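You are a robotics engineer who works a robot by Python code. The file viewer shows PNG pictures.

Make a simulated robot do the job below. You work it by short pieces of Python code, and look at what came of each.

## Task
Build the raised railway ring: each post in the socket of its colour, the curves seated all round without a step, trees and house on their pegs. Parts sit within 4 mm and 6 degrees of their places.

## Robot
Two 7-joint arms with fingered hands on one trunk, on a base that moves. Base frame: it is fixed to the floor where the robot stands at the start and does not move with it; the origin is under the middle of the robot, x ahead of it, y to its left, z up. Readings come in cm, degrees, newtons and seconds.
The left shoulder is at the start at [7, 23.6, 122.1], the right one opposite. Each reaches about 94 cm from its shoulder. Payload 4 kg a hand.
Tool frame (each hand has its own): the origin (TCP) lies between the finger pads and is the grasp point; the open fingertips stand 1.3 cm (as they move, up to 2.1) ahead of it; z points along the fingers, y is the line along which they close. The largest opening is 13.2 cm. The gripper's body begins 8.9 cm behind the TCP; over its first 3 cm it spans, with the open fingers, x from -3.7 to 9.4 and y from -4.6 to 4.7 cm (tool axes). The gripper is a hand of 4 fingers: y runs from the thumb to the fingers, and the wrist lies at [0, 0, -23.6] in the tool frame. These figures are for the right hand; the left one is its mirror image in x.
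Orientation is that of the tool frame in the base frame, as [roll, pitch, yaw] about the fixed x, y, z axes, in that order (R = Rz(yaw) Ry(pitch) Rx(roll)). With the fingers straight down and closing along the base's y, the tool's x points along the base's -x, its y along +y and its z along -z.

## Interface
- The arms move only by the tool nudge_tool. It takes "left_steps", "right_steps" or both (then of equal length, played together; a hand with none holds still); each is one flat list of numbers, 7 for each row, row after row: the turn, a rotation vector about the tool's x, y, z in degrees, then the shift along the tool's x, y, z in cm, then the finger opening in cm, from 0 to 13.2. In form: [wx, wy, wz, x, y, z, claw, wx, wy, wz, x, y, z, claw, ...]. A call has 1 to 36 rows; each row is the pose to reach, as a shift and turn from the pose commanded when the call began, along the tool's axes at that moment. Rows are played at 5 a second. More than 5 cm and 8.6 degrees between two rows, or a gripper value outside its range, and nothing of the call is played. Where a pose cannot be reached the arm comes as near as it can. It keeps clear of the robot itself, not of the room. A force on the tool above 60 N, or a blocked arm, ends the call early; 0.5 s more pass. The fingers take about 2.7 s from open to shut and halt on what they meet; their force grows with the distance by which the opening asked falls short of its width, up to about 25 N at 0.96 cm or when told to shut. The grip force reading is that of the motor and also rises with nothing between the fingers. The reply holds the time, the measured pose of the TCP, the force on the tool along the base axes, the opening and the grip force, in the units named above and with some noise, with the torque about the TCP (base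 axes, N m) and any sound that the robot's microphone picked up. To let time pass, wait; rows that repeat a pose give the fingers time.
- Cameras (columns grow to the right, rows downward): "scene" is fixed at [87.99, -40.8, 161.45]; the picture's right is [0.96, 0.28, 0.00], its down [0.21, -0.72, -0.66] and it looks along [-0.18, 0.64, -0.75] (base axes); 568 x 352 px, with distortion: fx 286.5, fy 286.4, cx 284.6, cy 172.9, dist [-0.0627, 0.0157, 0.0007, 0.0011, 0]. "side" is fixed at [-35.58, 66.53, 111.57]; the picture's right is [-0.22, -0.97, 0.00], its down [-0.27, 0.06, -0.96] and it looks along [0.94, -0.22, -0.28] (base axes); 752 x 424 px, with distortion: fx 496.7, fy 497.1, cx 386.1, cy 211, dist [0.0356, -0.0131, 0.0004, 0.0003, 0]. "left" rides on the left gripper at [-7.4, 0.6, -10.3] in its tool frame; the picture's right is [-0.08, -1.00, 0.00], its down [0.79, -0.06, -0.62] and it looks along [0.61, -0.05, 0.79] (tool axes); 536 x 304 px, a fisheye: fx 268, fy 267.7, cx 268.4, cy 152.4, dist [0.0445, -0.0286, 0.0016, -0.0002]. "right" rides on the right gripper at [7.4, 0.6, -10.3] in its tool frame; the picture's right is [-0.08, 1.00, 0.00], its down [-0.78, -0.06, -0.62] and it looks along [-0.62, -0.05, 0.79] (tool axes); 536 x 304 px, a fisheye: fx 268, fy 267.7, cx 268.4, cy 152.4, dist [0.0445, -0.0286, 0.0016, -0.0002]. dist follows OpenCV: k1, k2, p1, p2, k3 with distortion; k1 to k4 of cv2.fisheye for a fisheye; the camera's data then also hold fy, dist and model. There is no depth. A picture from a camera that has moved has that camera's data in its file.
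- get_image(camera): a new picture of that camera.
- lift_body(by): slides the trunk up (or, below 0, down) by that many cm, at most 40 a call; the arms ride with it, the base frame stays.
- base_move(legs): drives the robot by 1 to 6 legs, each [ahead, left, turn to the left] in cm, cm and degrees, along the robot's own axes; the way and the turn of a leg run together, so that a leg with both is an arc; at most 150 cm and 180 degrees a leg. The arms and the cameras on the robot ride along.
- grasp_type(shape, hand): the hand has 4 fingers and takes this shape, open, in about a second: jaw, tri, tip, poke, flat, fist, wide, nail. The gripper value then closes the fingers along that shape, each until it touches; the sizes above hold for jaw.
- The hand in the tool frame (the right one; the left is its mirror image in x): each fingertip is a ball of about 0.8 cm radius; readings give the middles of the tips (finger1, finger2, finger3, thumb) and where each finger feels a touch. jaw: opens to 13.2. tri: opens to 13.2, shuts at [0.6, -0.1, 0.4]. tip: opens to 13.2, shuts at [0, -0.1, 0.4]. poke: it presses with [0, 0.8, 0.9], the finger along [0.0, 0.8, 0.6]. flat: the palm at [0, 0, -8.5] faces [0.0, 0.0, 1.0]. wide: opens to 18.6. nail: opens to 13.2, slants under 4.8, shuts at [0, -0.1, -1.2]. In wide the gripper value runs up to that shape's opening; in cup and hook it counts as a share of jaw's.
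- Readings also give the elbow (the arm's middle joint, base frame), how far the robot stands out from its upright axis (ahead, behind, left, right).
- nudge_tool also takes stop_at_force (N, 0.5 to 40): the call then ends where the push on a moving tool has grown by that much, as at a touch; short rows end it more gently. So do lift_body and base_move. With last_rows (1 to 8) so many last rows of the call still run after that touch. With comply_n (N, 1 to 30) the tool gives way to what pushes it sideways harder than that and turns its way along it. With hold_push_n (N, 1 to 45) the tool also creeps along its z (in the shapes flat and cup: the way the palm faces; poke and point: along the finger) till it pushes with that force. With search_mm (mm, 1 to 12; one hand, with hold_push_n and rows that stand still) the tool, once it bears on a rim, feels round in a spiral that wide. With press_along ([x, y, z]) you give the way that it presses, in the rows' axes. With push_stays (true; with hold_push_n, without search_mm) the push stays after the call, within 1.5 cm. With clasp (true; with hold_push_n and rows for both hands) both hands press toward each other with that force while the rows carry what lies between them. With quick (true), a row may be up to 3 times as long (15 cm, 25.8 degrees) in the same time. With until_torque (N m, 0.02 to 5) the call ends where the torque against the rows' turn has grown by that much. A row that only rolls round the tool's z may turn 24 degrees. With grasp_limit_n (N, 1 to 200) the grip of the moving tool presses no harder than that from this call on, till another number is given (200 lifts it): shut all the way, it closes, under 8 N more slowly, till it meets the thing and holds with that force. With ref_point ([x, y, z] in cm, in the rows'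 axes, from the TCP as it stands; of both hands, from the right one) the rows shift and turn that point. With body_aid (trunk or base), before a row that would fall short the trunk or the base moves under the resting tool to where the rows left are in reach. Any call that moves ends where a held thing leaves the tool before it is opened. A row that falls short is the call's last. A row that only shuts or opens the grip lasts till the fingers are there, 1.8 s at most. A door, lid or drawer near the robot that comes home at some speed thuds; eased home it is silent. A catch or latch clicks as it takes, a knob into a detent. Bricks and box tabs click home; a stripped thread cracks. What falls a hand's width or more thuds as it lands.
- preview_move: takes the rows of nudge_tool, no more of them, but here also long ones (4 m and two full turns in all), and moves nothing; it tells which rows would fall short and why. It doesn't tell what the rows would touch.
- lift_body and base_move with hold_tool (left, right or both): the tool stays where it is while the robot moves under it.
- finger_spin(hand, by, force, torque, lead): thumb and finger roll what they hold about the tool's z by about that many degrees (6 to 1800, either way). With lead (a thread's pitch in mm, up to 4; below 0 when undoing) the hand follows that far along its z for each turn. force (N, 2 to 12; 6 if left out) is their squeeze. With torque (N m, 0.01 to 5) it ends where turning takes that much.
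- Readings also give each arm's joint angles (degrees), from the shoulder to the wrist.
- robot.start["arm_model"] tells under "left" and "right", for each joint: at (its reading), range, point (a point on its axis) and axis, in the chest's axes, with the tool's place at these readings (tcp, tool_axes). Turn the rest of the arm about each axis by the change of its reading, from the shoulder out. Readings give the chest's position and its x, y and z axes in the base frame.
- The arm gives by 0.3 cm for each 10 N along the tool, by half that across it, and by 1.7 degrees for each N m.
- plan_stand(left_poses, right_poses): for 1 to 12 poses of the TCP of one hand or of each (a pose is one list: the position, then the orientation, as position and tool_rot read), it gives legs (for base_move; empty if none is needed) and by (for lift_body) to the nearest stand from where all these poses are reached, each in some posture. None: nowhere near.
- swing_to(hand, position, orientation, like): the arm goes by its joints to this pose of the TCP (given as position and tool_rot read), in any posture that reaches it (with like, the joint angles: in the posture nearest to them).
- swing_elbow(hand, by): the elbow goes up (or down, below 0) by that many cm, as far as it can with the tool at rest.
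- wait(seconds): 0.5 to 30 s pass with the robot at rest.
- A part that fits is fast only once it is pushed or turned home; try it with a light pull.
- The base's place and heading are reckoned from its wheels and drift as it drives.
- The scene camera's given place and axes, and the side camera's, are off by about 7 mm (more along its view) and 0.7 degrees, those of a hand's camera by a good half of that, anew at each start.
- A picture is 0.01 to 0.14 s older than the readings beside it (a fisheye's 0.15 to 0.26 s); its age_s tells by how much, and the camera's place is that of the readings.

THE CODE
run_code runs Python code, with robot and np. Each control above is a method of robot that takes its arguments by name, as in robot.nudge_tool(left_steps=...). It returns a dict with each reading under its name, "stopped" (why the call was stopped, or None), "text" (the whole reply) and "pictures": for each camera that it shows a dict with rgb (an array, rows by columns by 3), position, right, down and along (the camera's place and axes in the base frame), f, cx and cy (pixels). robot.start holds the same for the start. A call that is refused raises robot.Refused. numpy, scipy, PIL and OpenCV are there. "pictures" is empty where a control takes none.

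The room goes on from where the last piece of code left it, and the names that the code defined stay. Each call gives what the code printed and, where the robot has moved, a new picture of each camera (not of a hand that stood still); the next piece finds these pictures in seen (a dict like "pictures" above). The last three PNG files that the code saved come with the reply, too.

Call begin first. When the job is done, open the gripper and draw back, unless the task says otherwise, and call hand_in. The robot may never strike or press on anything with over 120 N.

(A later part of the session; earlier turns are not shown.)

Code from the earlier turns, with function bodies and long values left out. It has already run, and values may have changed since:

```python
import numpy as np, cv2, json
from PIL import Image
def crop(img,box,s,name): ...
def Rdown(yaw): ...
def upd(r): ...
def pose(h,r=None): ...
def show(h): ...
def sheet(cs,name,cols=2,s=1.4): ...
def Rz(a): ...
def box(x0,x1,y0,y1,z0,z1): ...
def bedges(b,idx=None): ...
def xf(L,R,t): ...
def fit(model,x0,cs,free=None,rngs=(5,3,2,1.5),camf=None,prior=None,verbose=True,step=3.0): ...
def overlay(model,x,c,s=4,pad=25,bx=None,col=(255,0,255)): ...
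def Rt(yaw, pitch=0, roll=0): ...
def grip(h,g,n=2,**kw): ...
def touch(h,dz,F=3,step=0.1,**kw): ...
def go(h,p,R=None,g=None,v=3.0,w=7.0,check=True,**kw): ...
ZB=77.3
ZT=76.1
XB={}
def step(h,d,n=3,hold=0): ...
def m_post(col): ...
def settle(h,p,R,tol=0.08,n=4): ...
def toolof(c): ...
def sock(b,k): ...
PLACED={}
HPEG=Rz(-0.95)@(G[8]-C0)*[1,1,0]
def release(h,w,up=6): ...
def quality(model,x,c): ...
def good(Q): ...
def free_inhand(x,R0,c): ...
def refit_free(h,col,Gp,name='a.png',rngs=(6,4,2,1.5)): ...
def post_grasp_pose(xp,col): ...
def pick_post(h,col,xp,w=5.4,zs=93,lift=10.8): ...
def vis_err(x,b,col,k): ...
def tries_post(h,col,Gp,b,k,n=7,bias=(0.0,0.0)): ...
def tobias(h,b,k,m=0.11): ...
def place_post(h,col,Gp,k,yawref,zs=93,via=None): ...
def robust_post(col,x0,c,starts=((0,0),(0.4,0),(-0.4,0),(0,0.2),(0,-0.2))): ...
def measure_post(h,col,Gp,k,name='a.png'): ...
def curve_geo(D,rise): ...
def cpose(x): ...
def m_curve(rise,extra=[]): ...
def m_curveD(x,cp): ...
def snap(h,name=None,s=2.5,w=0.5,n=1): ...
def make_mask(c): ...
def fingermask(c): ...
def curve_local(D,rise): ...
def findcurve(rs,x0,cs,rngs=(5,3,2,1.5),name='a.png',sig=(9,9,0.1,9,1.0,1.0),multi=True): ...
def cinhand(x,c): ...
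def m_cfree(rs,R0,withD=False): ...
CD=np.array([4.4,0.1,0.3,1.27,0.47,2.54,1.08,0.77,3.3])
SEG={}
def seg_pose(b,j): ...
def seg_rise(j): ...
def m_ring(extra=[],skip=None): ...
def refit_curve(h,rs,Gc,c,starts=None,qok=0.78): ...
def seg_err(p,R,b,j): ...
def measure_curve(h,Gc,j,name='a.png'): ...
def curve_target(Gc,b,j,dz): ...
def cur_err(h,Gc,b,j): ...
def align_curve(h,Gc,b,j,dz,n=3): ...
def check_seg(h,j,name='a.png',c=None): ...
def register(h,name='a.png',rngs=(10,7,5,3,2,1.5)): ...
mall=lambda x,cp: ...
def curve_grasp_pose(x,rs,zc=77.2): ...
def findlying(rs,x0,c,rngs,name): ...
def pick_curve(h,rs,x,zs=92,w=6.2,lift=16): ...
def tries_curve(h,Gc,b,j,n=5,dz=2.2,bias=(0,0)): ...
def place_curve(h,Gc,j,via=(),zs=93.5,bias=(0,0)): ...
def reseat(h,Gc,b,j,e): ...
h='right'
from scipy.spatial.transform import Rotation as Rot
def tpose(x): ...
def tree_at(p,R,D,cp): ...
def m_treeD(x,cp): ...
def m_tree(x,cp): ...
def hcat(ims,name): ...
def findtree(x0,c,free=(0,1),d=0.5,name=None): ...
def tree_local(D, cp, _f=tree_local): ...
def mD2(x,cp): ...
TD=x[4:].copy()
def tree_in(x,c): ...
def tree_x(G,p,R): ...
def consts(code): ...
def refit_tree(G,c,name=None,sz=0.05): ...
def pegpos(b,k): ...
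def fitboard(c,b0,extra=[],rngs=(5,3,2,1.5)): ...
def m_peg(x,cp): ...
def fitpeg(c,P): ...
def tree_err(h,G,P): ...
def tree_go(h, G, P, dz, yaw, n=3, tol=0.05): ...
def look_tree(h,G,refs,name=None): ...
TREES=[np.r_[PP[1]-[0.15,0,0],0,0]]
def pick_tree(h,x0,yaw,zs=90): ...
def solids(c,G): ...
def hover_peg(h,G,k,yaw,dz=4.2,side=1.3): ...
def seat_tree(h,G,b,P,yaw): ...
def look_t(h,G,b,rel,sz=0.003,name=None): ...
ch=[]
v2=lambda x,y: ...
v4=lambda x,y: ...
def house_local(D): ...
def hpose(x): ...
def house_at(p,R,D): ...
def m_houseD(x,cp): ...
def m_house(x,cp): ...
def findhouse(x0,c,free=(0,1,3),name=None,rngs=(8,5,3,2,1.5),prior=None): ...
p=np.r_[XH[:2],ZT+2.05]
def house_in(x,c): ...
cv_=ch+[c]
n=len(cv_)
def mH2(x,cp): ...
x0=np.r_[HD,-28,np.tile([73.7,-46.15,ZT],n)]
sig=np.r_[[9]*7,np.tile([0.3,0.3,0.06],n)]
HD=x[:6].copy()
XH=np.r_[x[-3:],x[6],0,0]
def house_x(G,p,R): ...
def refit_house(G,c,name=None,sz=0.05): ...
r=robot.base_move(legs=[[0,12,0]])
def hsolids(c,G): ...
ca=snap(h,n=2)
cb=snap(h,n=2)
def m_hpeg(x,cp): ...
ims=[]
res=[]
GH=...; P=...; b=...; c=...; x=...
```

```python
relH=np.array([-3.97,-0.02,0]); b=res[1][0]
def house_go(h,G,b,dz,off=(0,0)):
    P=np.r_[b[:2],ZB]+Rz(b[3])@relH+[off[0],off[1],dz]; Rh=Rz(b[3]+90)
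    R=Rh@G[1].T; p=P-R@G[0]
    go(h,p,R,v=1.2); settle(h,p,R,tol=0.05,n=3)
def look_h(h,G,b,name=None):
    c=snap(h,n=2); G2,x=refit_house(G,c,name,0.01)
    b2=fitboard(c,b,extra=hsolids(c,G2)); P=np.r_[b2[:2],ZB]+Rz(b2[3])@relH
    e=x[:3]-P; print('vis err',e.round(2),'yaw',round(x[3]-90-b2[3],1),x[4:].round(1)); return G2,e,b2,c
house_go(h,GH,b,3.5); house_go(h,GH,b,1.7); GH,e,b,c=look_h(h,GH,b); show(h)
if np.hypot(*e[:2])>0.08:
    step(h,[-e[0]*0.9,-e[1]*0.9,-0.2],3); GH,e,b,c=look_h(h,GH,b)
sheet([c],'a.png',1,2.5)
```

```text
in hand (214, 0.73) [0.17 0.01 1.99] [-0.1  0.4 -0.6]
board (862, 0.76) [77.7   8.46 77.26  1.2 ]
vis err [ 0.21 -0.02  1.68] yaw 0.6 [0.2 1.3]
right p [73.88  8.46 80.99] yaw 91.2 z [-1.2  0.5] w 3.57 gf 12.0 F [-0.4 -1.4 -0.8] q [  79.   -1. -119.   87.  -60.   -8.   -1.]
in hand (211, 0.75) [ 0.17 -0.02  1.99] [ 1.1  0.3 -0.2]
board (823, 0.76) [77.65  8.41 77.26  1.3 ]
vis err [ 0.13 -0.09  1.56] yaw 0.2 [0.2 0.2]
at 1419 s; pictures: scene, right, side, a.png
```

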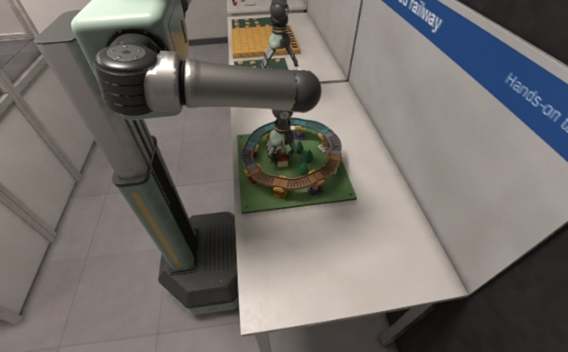

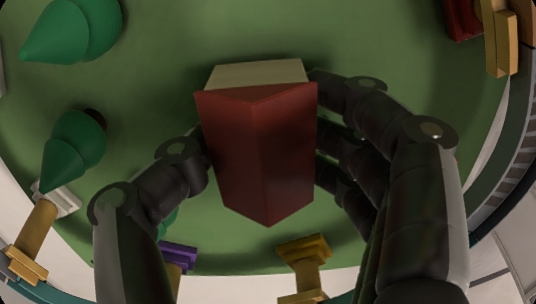

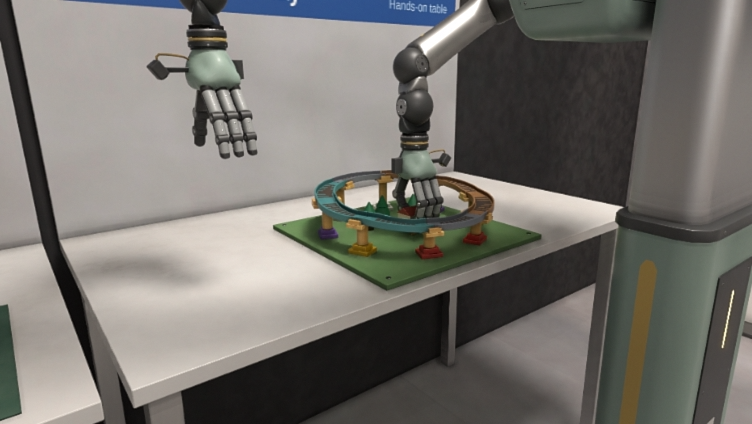

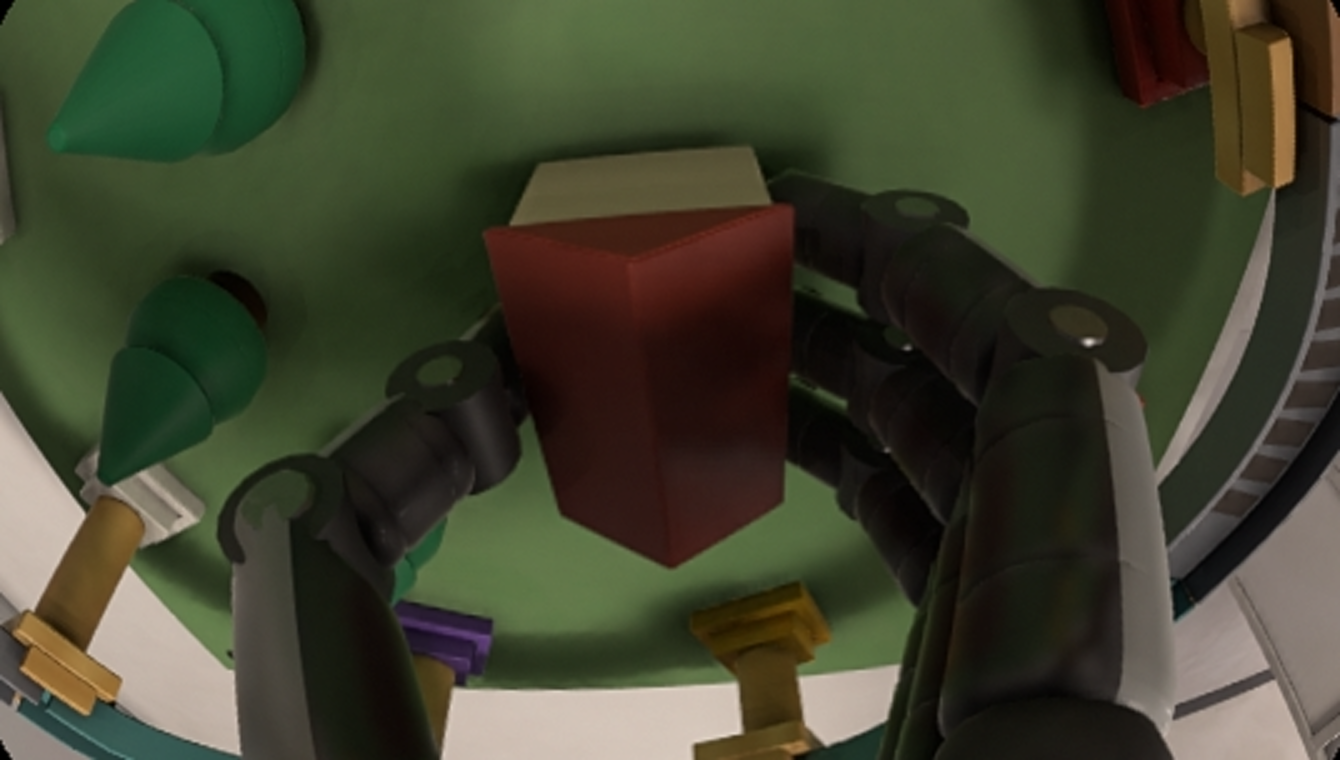

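```python
step(h,[-0.14,0.05,-0.15],3); GH,e,b,c=look_h(h,GH,b)
r=touch(h,e[2]+0.35,2.5,0.08); show(h); GH,e,b,c=look_h(h,GH,b,'a.png')
```

```text
in hand (214, 0.7) [0.17 0.01 1.99] [-0.2  0.3 -0.7]
board (768, 0.76) [77.61  8.54 77.17  1.21]
vis err [-0.08 -0.06  1.28] yaw 0.7 [0.3 1.5]
STOPPED: stopped in row 21 (right hand): the force on the tool changed by as much as was asked; the commanded pose now lies on the row's line, as far along as the tool got
right p [73.54  8.52 79.23] yaw 91.2 z [-1.2  0.5] w 3.57 gf 12.0 F [-0.7  0.2  0.1] q [  78.   -2. -121.   85.  -58.   -9.   -2.]
in hand (212, 0.65) [0.16 0.01 1.99] [ 0.2  0.5 -0.8]
board (591, 0.75) [77.73  8.42 77.25  1.1 ]
vis err [-0.03  0.01 -0.03] yaw 0.8 [0.  1.1]
at 1425 s; pictures: scene, right, side, a.png
```

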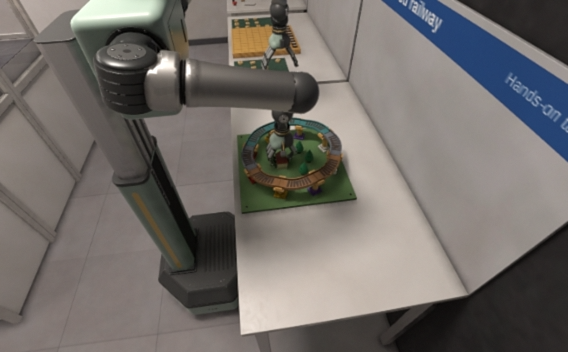

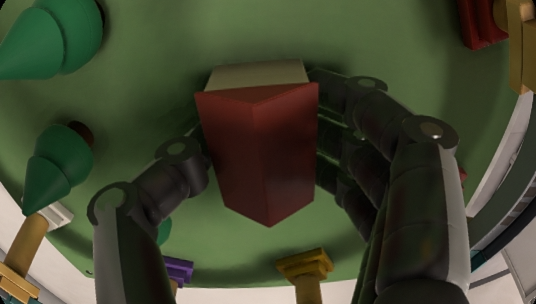

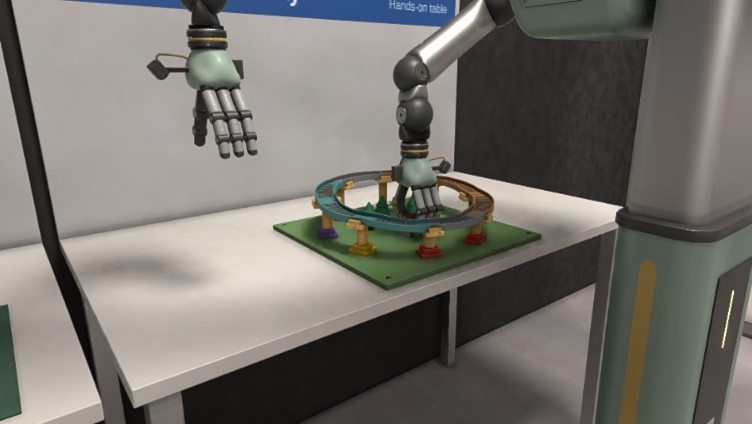

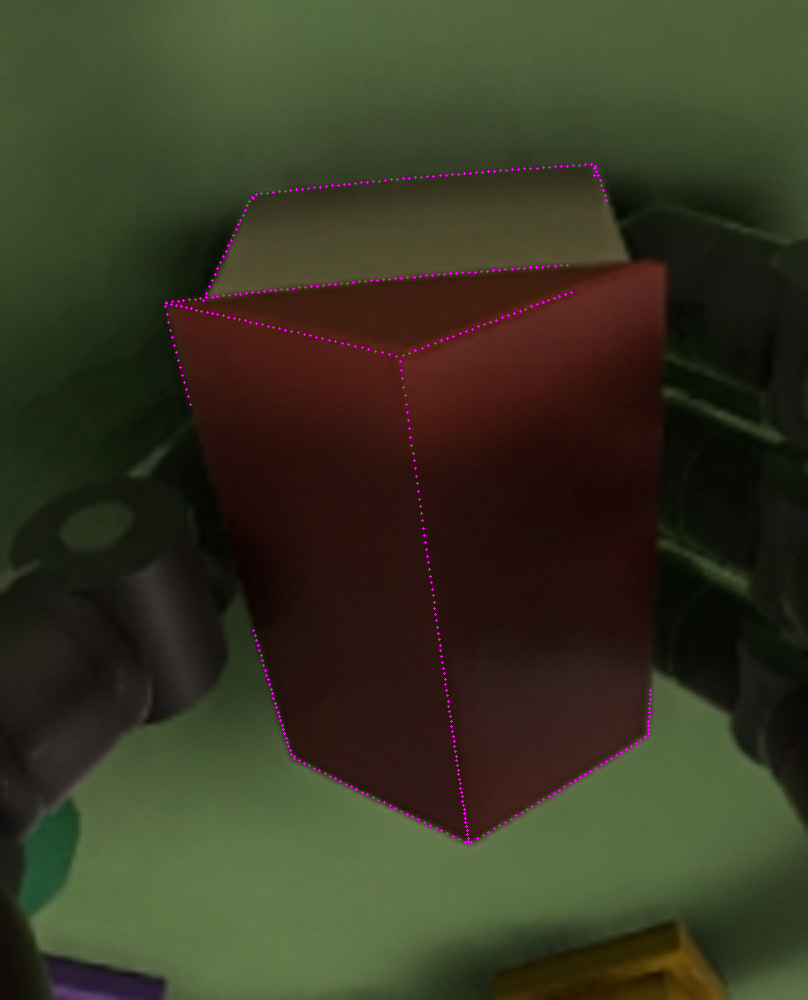

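```python
release(h,5.9,7); go(h,pose(h)[0]+[0,0,8],91); show(h)
FIN=[]
go(h,[77,-6,97],90,g=13.2); FIN.append(snap(h,n=3))
go(h,[76,-20,96],Rt(90,10)); FIN.append(snap(h,n=3))
go(h,[76,-24,99],90)
go('left',[77,36,97],Rt(90,0)); FIN.append(snap('left',n=3))
go('left',[77,24,97],Rt(90,0)); FIN.append(snap('left',n=3))
go('left',[77,42,99],95)
sheet(FIN,'a.png',2,1.6)
```

```text
right p [73.47  8.53 94.01] yaw 91.0 z [-0.2 -0.2] w 5.82 gf 0.1 F [-0.1  0.4 -0.2] q [  92.    2. -110.  102.  -70.   -2.   10.]
at 1444 s; pictures: scene, right, left, side, a.png
```

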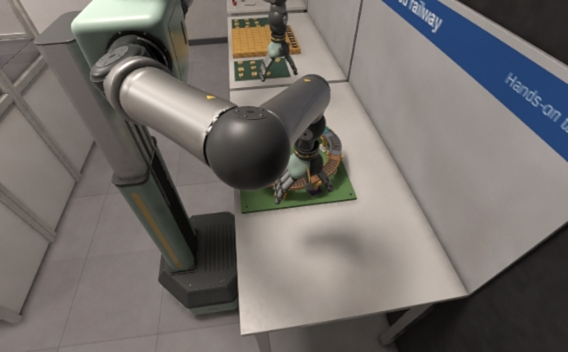

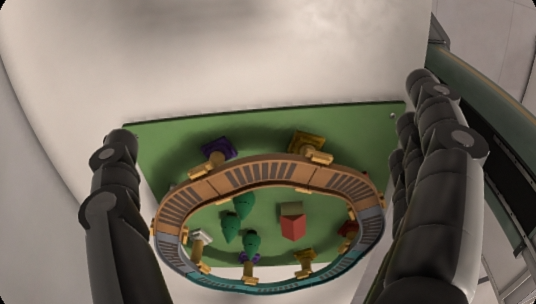

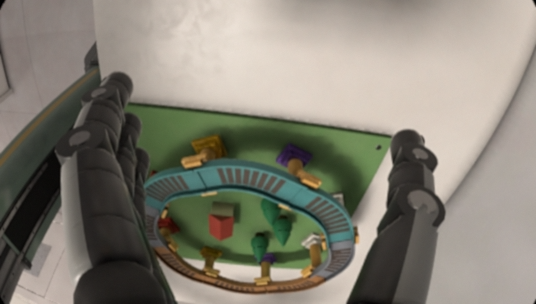

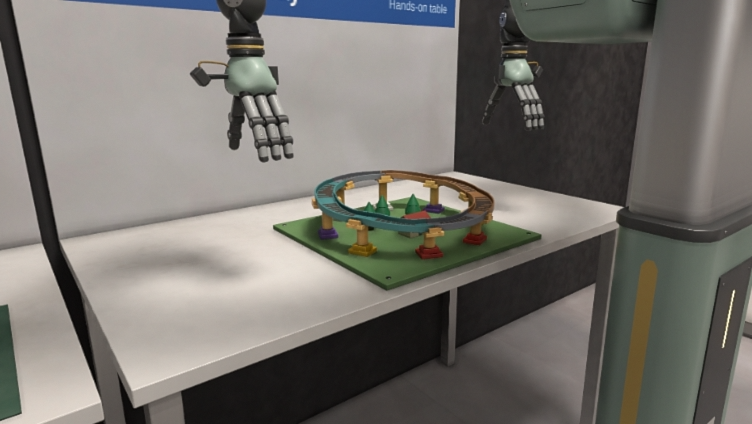

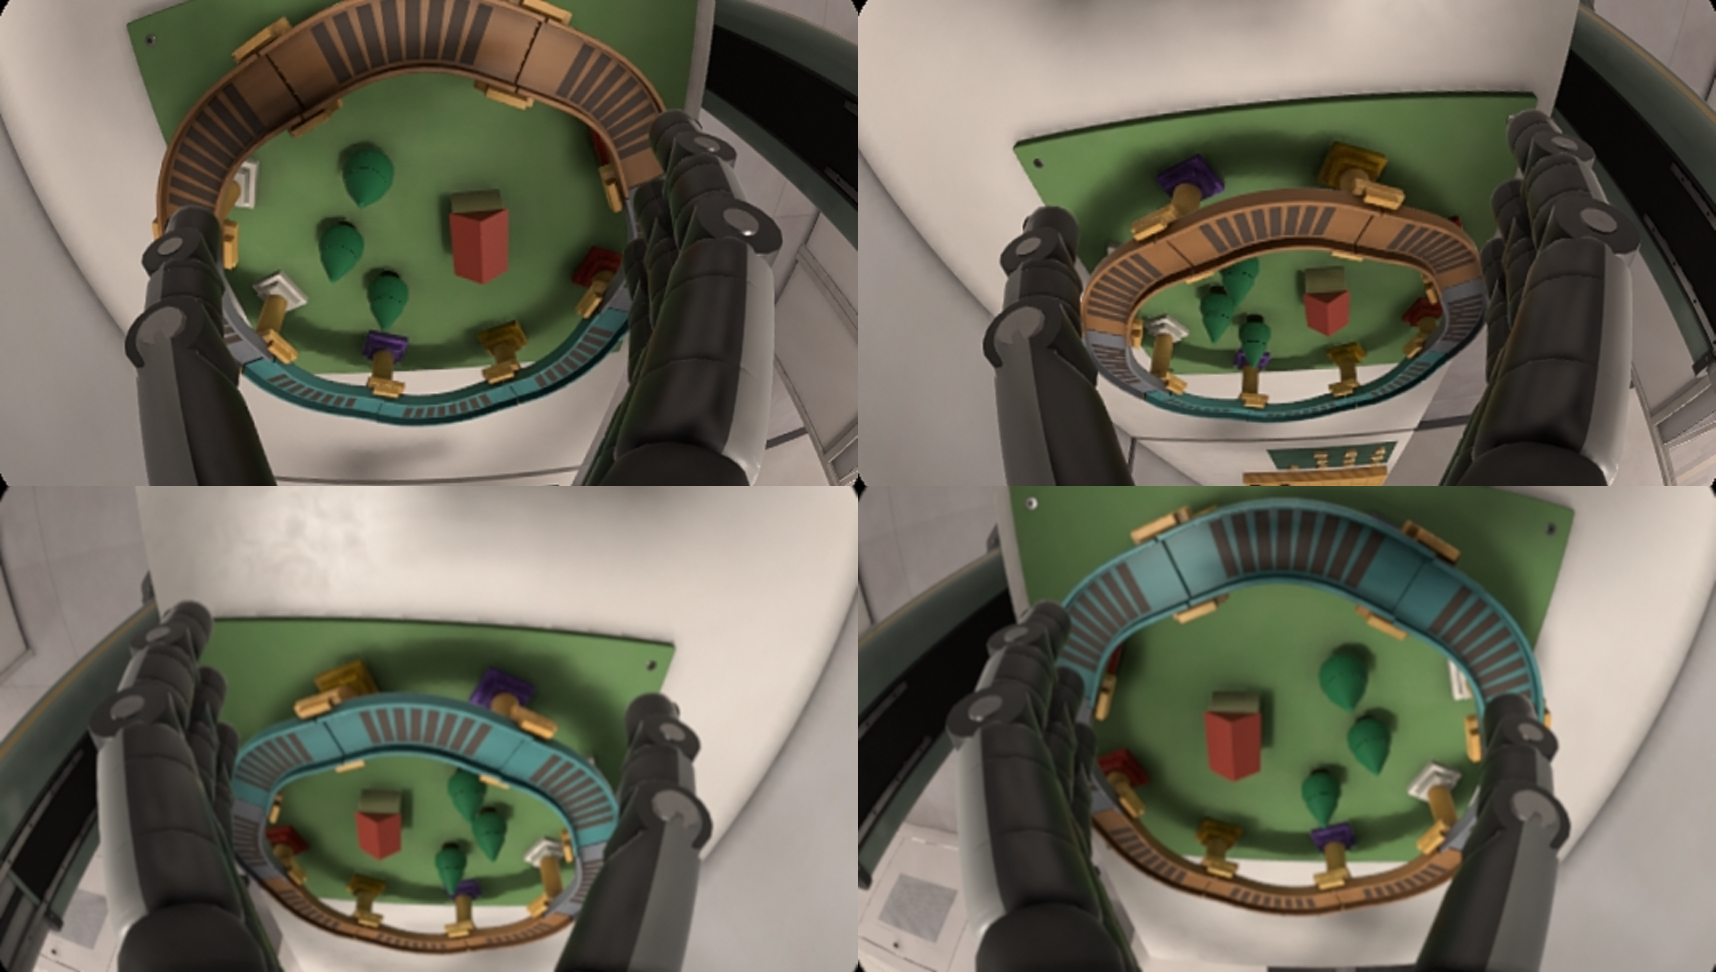

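```python
go(h,[70,-8,99],40); go(h,[66,7,99],0); FIN.append(snap(h,n=3))
go(h,[84,7,98],0); FIN.append(snap(h,n=3))
go(h,[80,0,99],90); go(h,[72,8,97],178); FIN.append(snap(h,n=3))
go(h,[88,7,97],178); FIN.append(snap(h,n=3))
go(h,[82,-12,100],120); go(h,[78,-28,100],90)
def tsol():
    S=list(house_at(np.r_[XB[h][:2],ZB]+Rz(XB[h][3])@relH,Rz(XB[h][3]+90),HD)[1])
    for t in TREES: S+=list(tree_at(*tpose(t),TD,np.array([0,0,200.]))[1])
    return S
BS=[fitboard(c,XB[h],extra=tsol(),rngs=(6,4,3,2,1.5)) for c in FIN]
def vidx(cp): return int(np.argmin([np.linalg.norm(cp-k['position']) for k in FIN]))
PEGT=[np.array([4.02,-6.45,0]),np.array([7.5,0.05,0]),np.array([4.48,6.03,0])]
ringS={i:m_ring()(BS[i],FIN[i]['position'])[1] for i in range(len(FIN))}
def relmodel(kind,k=None):
    def m(x,cp):
        i=vidx(cp); b=BS[i]; Rb=Rz(b[3])
        if kind=='t':
            p,R=tpose(x); E,S=tree_at(b[:3]+Rb@p,Rb@R,TD,cp)
        else:
            p,R=hpose(x); E,S=house_at(b[:3]+Rb@p,Rb@R,HD)
        O=[]
        for kk in range(3):
            if not(kind=='t' and kk==k): O+=list(tree_at(b[:3]+Rb@PEGT[kk],np.eye(3),TD,cp)[1])
        return list(E),list(S)+O+list(ringS[i])
    return m
for k in range(3):
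    x=fit(relmodel('t',k),np.r_[PEGT[k],0,0],FIN,rngs=(3,2,1.5),step=2,verbose=False); print('tree',k,(x[:3]-PEGT[k]).round(2),x[3:].round(1))
x=fit(relmodel('h'),np.r_[relH,90,0,0],FIN,rngs=(3,2,1.5),step=2,verbose=False); print('house',(x[:3]-relH).round(2),x[3:].round(1))
sheet(FIN[4:],'a.png',2,1.6)
```

```text
board (2424, 0.88) [77.53  8.3  77.2   0.88]
board (2062, 0.87) [77.53  8.43 77.2   0.91]
board (1963, 0.77) [77.5   8.48 77.33  1.  ]
board (2441, 0.76) [77.38  8.51 77.22  0.96]
board (2194, 0.86) [77.5   8.38 77.24  1.01]
board (1901, 0.83) [77.61  8.43 77.35  1.05]
board (1860, 0.83) [77.61  8.53 77.31  1.03]
board (2275, 0.81) [77.6   8.45 77.3   1.04]
tree 0 [ 0.04  0.04 -0.01] [-0.5  0.5]
tree 1 [0.04 0.04 0.01] [-0.   0.2]
tree 2 [ 0.04 -0.02 -0.01] [-0.9  0.1]
house [ 0.05  0.07 -0.04] [90.7  0.2  0.8]
at 1467 s; pictures: scene, right, side, a.png
```

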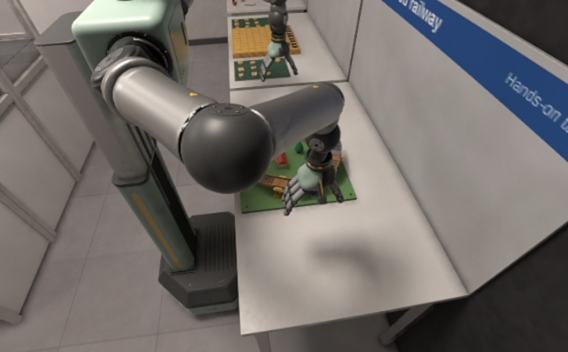

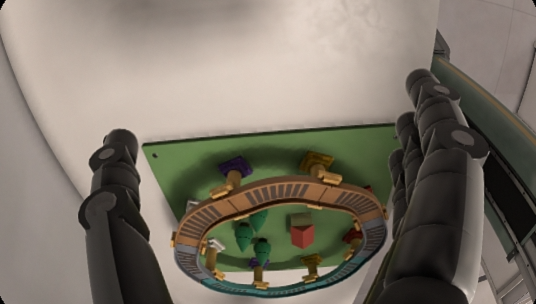

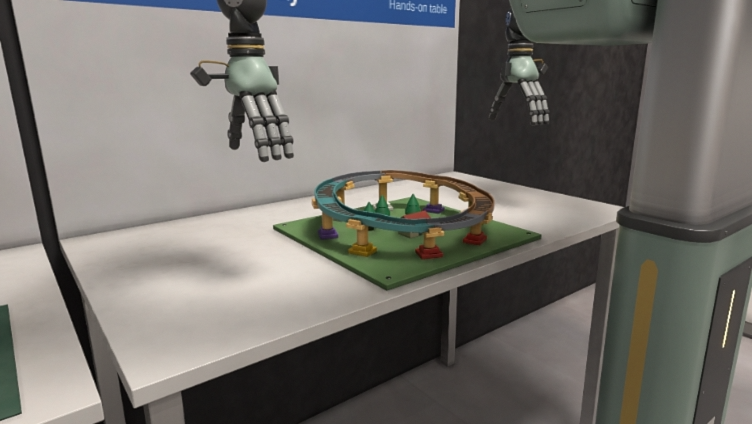

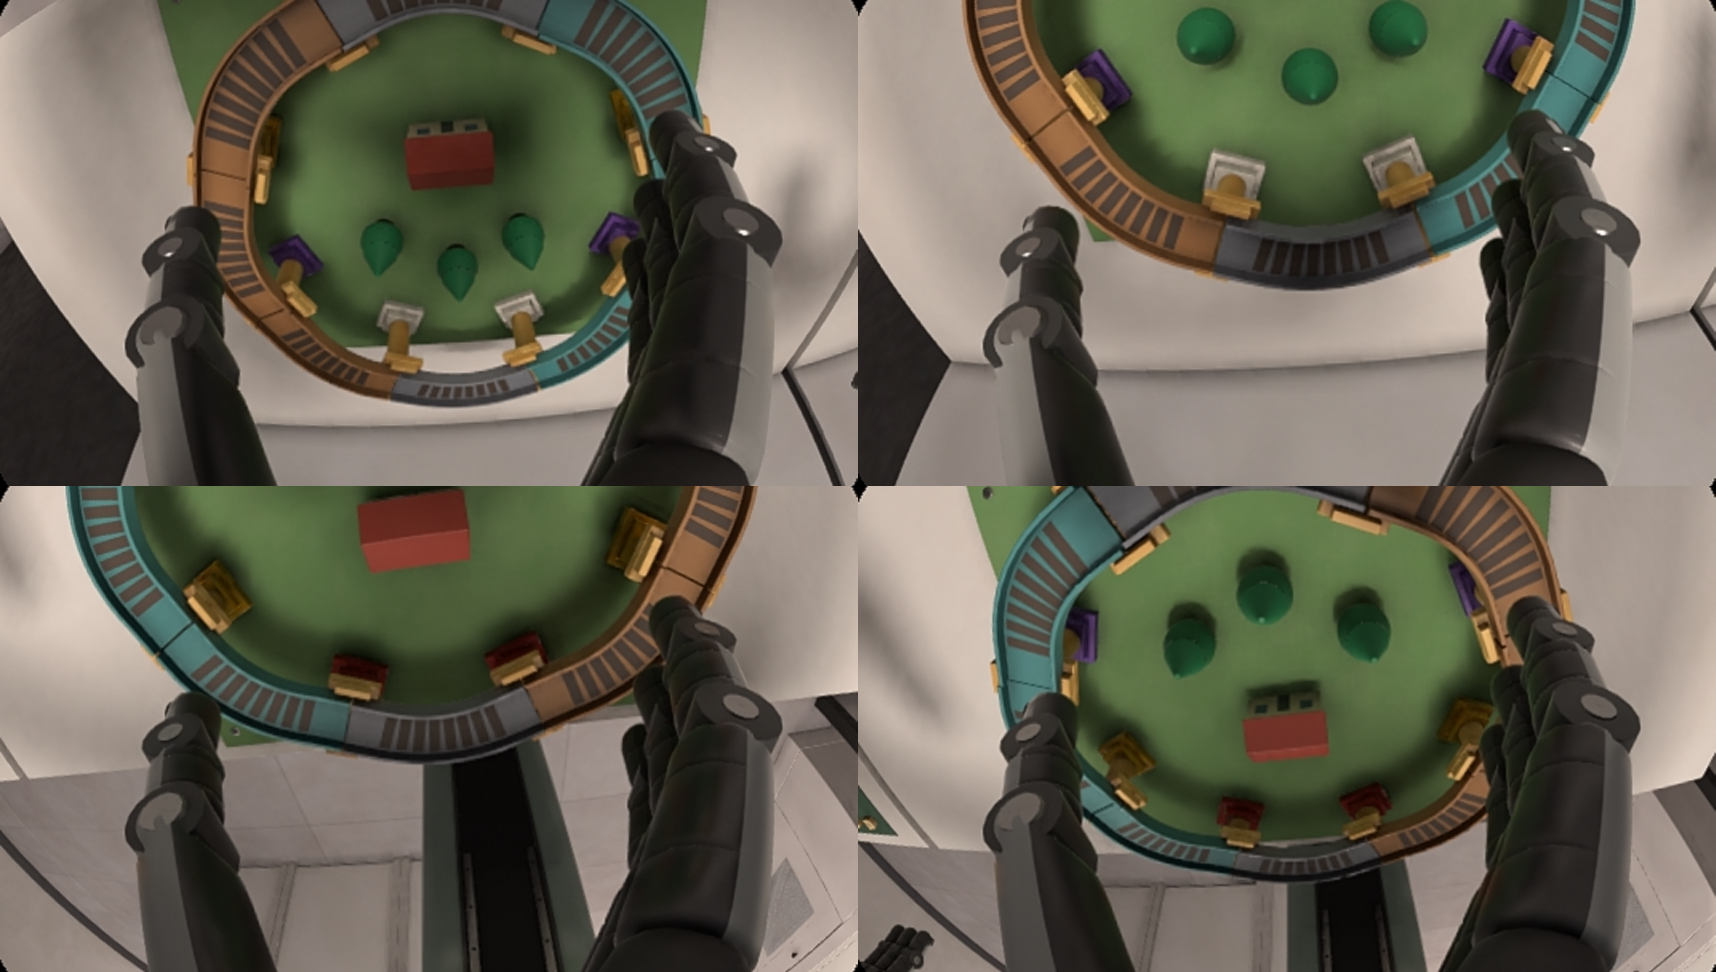

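```python
sp=seg_pose(BS[0],0); print([np.shape(a) for a in sp], np.round(sp[0],2), np.round(sp[1],2))
g=curve_geo(CD,seg_rise(0)); print(len(g),[len(a) for a in g]); V=np.concatenate([np.reshape(e,(-1,3)) for e in g[0]]); print(V.min(0).round(2),V.max(0).round(2))
print(sock(BS[0],0), PLACED)
ends={}
for j in range(8):
    E0,S0=curve_geo(CD,seg_rise(j))[:2]
    old=SEG.pop(j); occ={i:list(m_ring(tsol())(BS[i],FIN[i]['position'])[1]) for i in range(len(FIN))}; SEG[j]=old
    def m(x,cp):
        i=vidx(cp); p,R=seg_pose(BS[i],j); R2=R@Rot.from_rotvec(np.radians(x[3:])).as_matrix(); p2=p+R@x[:3]
        return xf(E0,R2,p2),list(xf(S0,R2,p2))+occ[i]
    x=fit(m,np.zeros(6),FIN,rngs=(3,2,1.5),step=3,verbose=False)
    dR=Rot.from_rotvec(np.radians(x[3:])).as_matrix()
    ee=[(x[:3]+dR@q-q)[2] for q in (np.array([-1.3,-6.4,0]),np.array([-1.3,6.4,0]))]; ends[j]=ee
    print('seg',j,x[:3].round(2),x[3:].round(1),'end dz',np.round(ee,2))
print('steps',[round(ends[(j+1)%8][0]-ends[j][1],2) for j in range(8)])
```

```text
[(3,), (3, 3)] [89.33 20.47 85.07] [[ 0.7  -0.72  0.  ]
 [ 0.72  0.7   0.  ]
 [ 0.    0.    1.  ]]
2 [144, 24]
[-3.29 -7.24 -0.5 ] [2.71 7.24 1.77]
(array([93.1 , 15.03, 77.2 ]), np.float64(23.383301721257467)) {6: 'pur', 5: 'yel', 4: 'red', 2: 'yel', 1: 'pur', 7: 'wh', 0: 'wh', 3: 'red'}
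seg 0 [-0.15  0.06  0.02] [-0.1  0.3 -0.1] end dz [0.03 0.01]
seg 1 [0.05 0.01 0.01] [0.1 0.2 0.1] end dz [0.   0.02]
seg 2 [-0.04  0.01 -0.02] [-0.3  0.2 -0. ] end dz [ 0.01 -0.04]
seg 3 [-0.01 -0.   -0.  ] [0.1 0.4 0.2] end dz [-0.    0.02]
seg 4 [ 0.02 -0.03 -0.02] [-0.1  0.4 -0.2] end dz [-0.01 -0.02]
seg 5 [-0.02 -0.04  0.01] [0.1 0.1 0.1] end dz [0.   0.03]
seg 6 [ 0.01 -0.02  0.02] [-0.1  0.2 -0.2] end dz [0.04 0.02]
seg 7 [ 0.03 -0.01  0.03] [0.  0.9 0.3] end dz [0.05 0.06]
steps [np.float64(-0.01), np.float64(-0.01), np.float64(0.04), np.float64(-0.02), np.float64(0.03), np.float64(0.01), np.float64(0.03), np.float64(-0.02)]
at 1467 s; pictures: none, as the robot has not moved
```

```python
for k in range(8):
    col=PLACED[k]; mp=m_post(col)
    old=PLACED.pop(k); occ={i:list(m_ring(tsol())(BS[i],FIN[i]['position'])[1]) for i in range(len(FIN))}; PLACED[k]=old
    def m(x,cp):
        i=vidx(cp); p,a=sock(BS[i],k); E,S=mp(np.r_[p+x[:3],a+x[3],x[4],x[5]],cp)
        return list(E),list(S)+occ[i]
    try:
        x=fit(m,np.zeros(6),FIN,rngs=(3,2,1.5),step=2,verbose=False); print('post',k,col,x[:3].round(2),x[3:].round(1))
    except Exception as e: print(k,e)
go('right',[80,-36,102],80,g=13.2); go('left',[79,48,102],95,g=13.2)
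r=robot.base_move(legs=[[-15,0,0]]); upd(r); print(r['stopped'])
r=robot.wait(seconds=2); upd(r); show('left'); show('right')
s=robot.get_image(camera='side')['pictures']['side']; crop(s['rgb'],(260,150,560,300),5,'a.png')
s=robot.get_image(camera='scene')['pictures']['scene']; crop(s['rgb'],(225,100,375,225),7,'b.png')
```

```text
post 0 wh [-0.06 -0.03  0.06] [ 0.4 -0.1 -0.1]
post 1 pur [ 0.   -0.03 -0.02] [0.5 0.  0.4]
post 2 yel [ 0.04 -0.05 -0.03] [ 0.5 -0.5  0.8]
post 3 red [ 0.05 -0.03 -0.08] [0.9 0.6 0.7]
post 4 red [ 0.11  0.02 -0.05] [ 0.1 -0.6  0.7]
post 5 yel [ 0.13  0.03 -0.05] [-0.  -0.4  0.3]
post 6 pur [0.08 0.07 0.01] [ 0.7 -0.2  0.1]
post 7 wh [0.03 0.11 0.03] [-0.3  0.   0.2]
None
left p [ 63.7   47.53 102.02] yaw 94.8 z [-0.   0.1] w 13.22 gf 0.1 F [-0.1  0.5 -0.4] q [ 116.   70. -125.  104.  -78.    6.  -54.]
right p [ 64.6  -36.27 102.14] yaw 79.9 z [ 0.3 -0.1] w 13.18 gf 0.0 F [-0.4 -0.1  0.8] q [ 119.   66. -128.  112.  -75.    6.  -36.]
at 1474 s; pictures: scene, right, left, side, a.png, b.png
```

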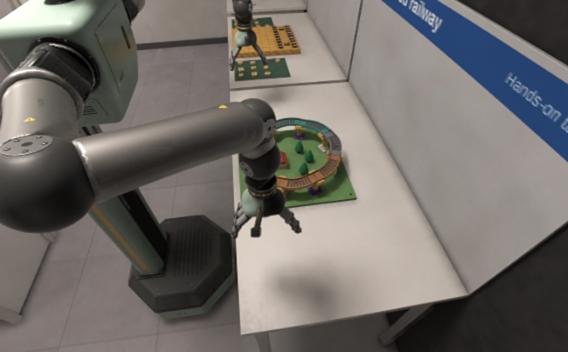

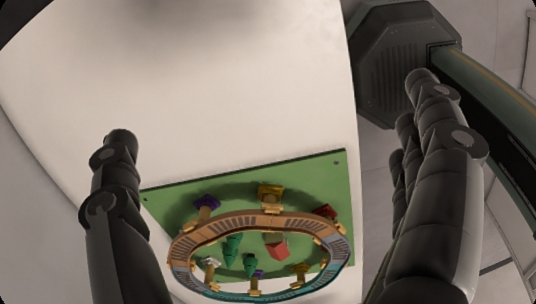

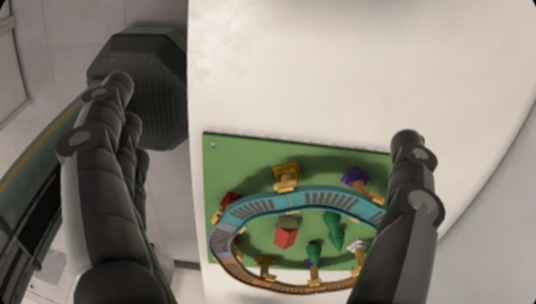

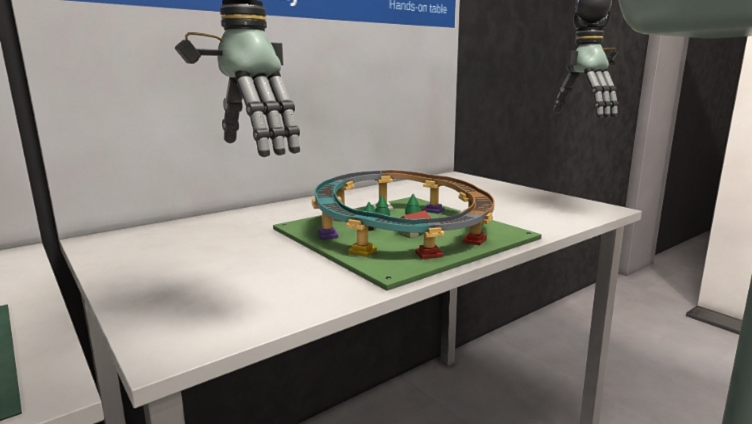

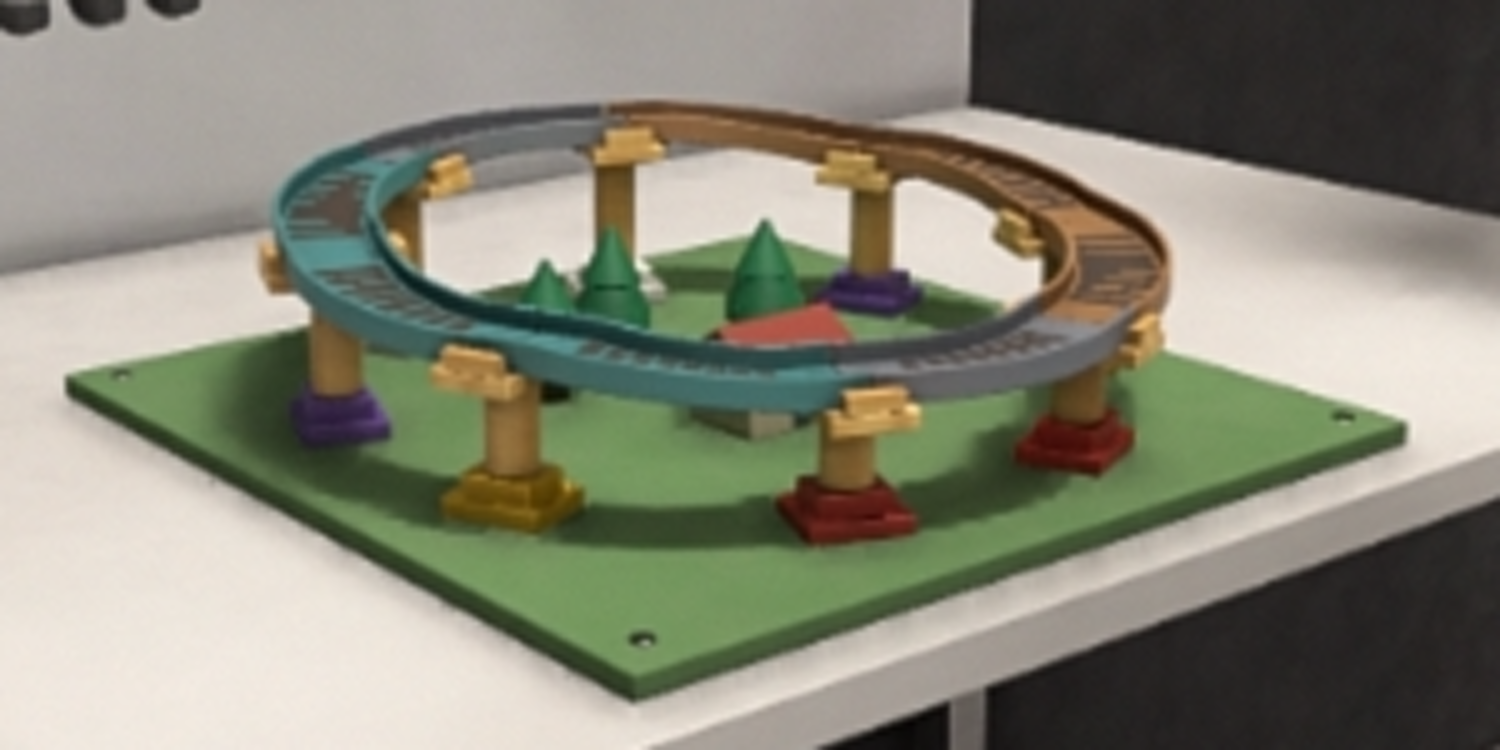

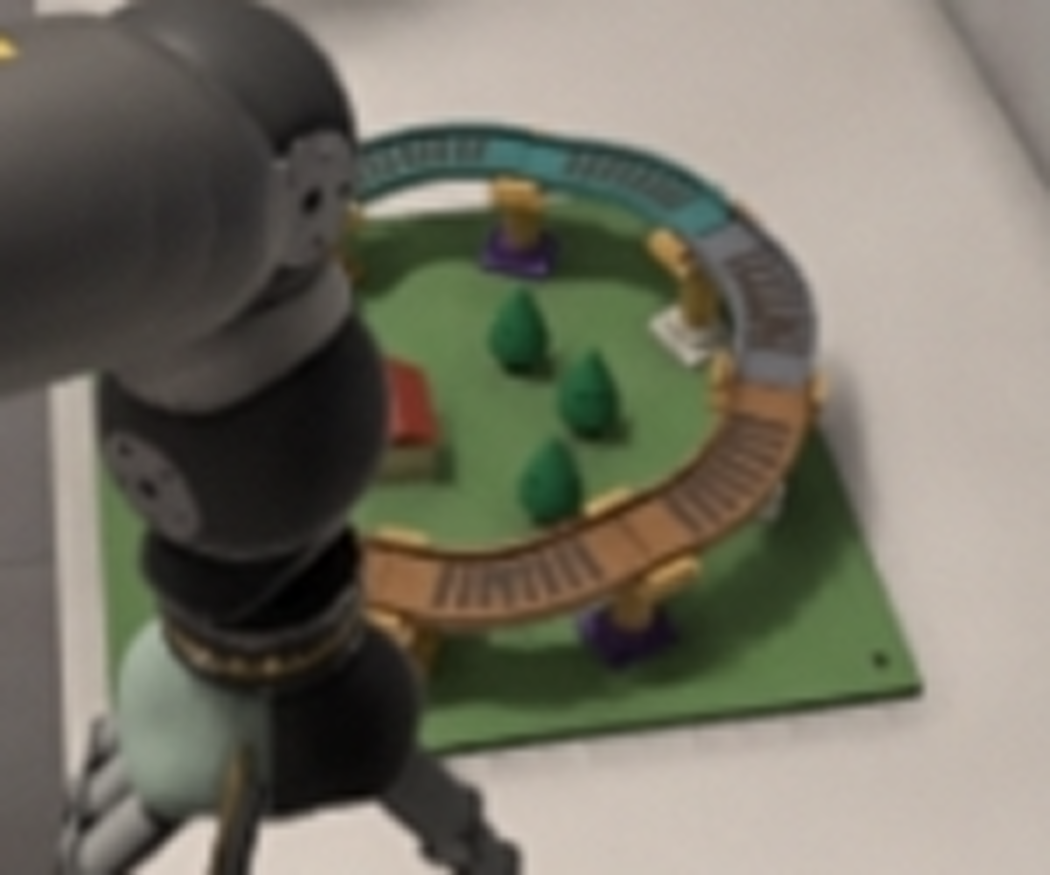

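Request:
hand_in()

```text
Handed in.
```

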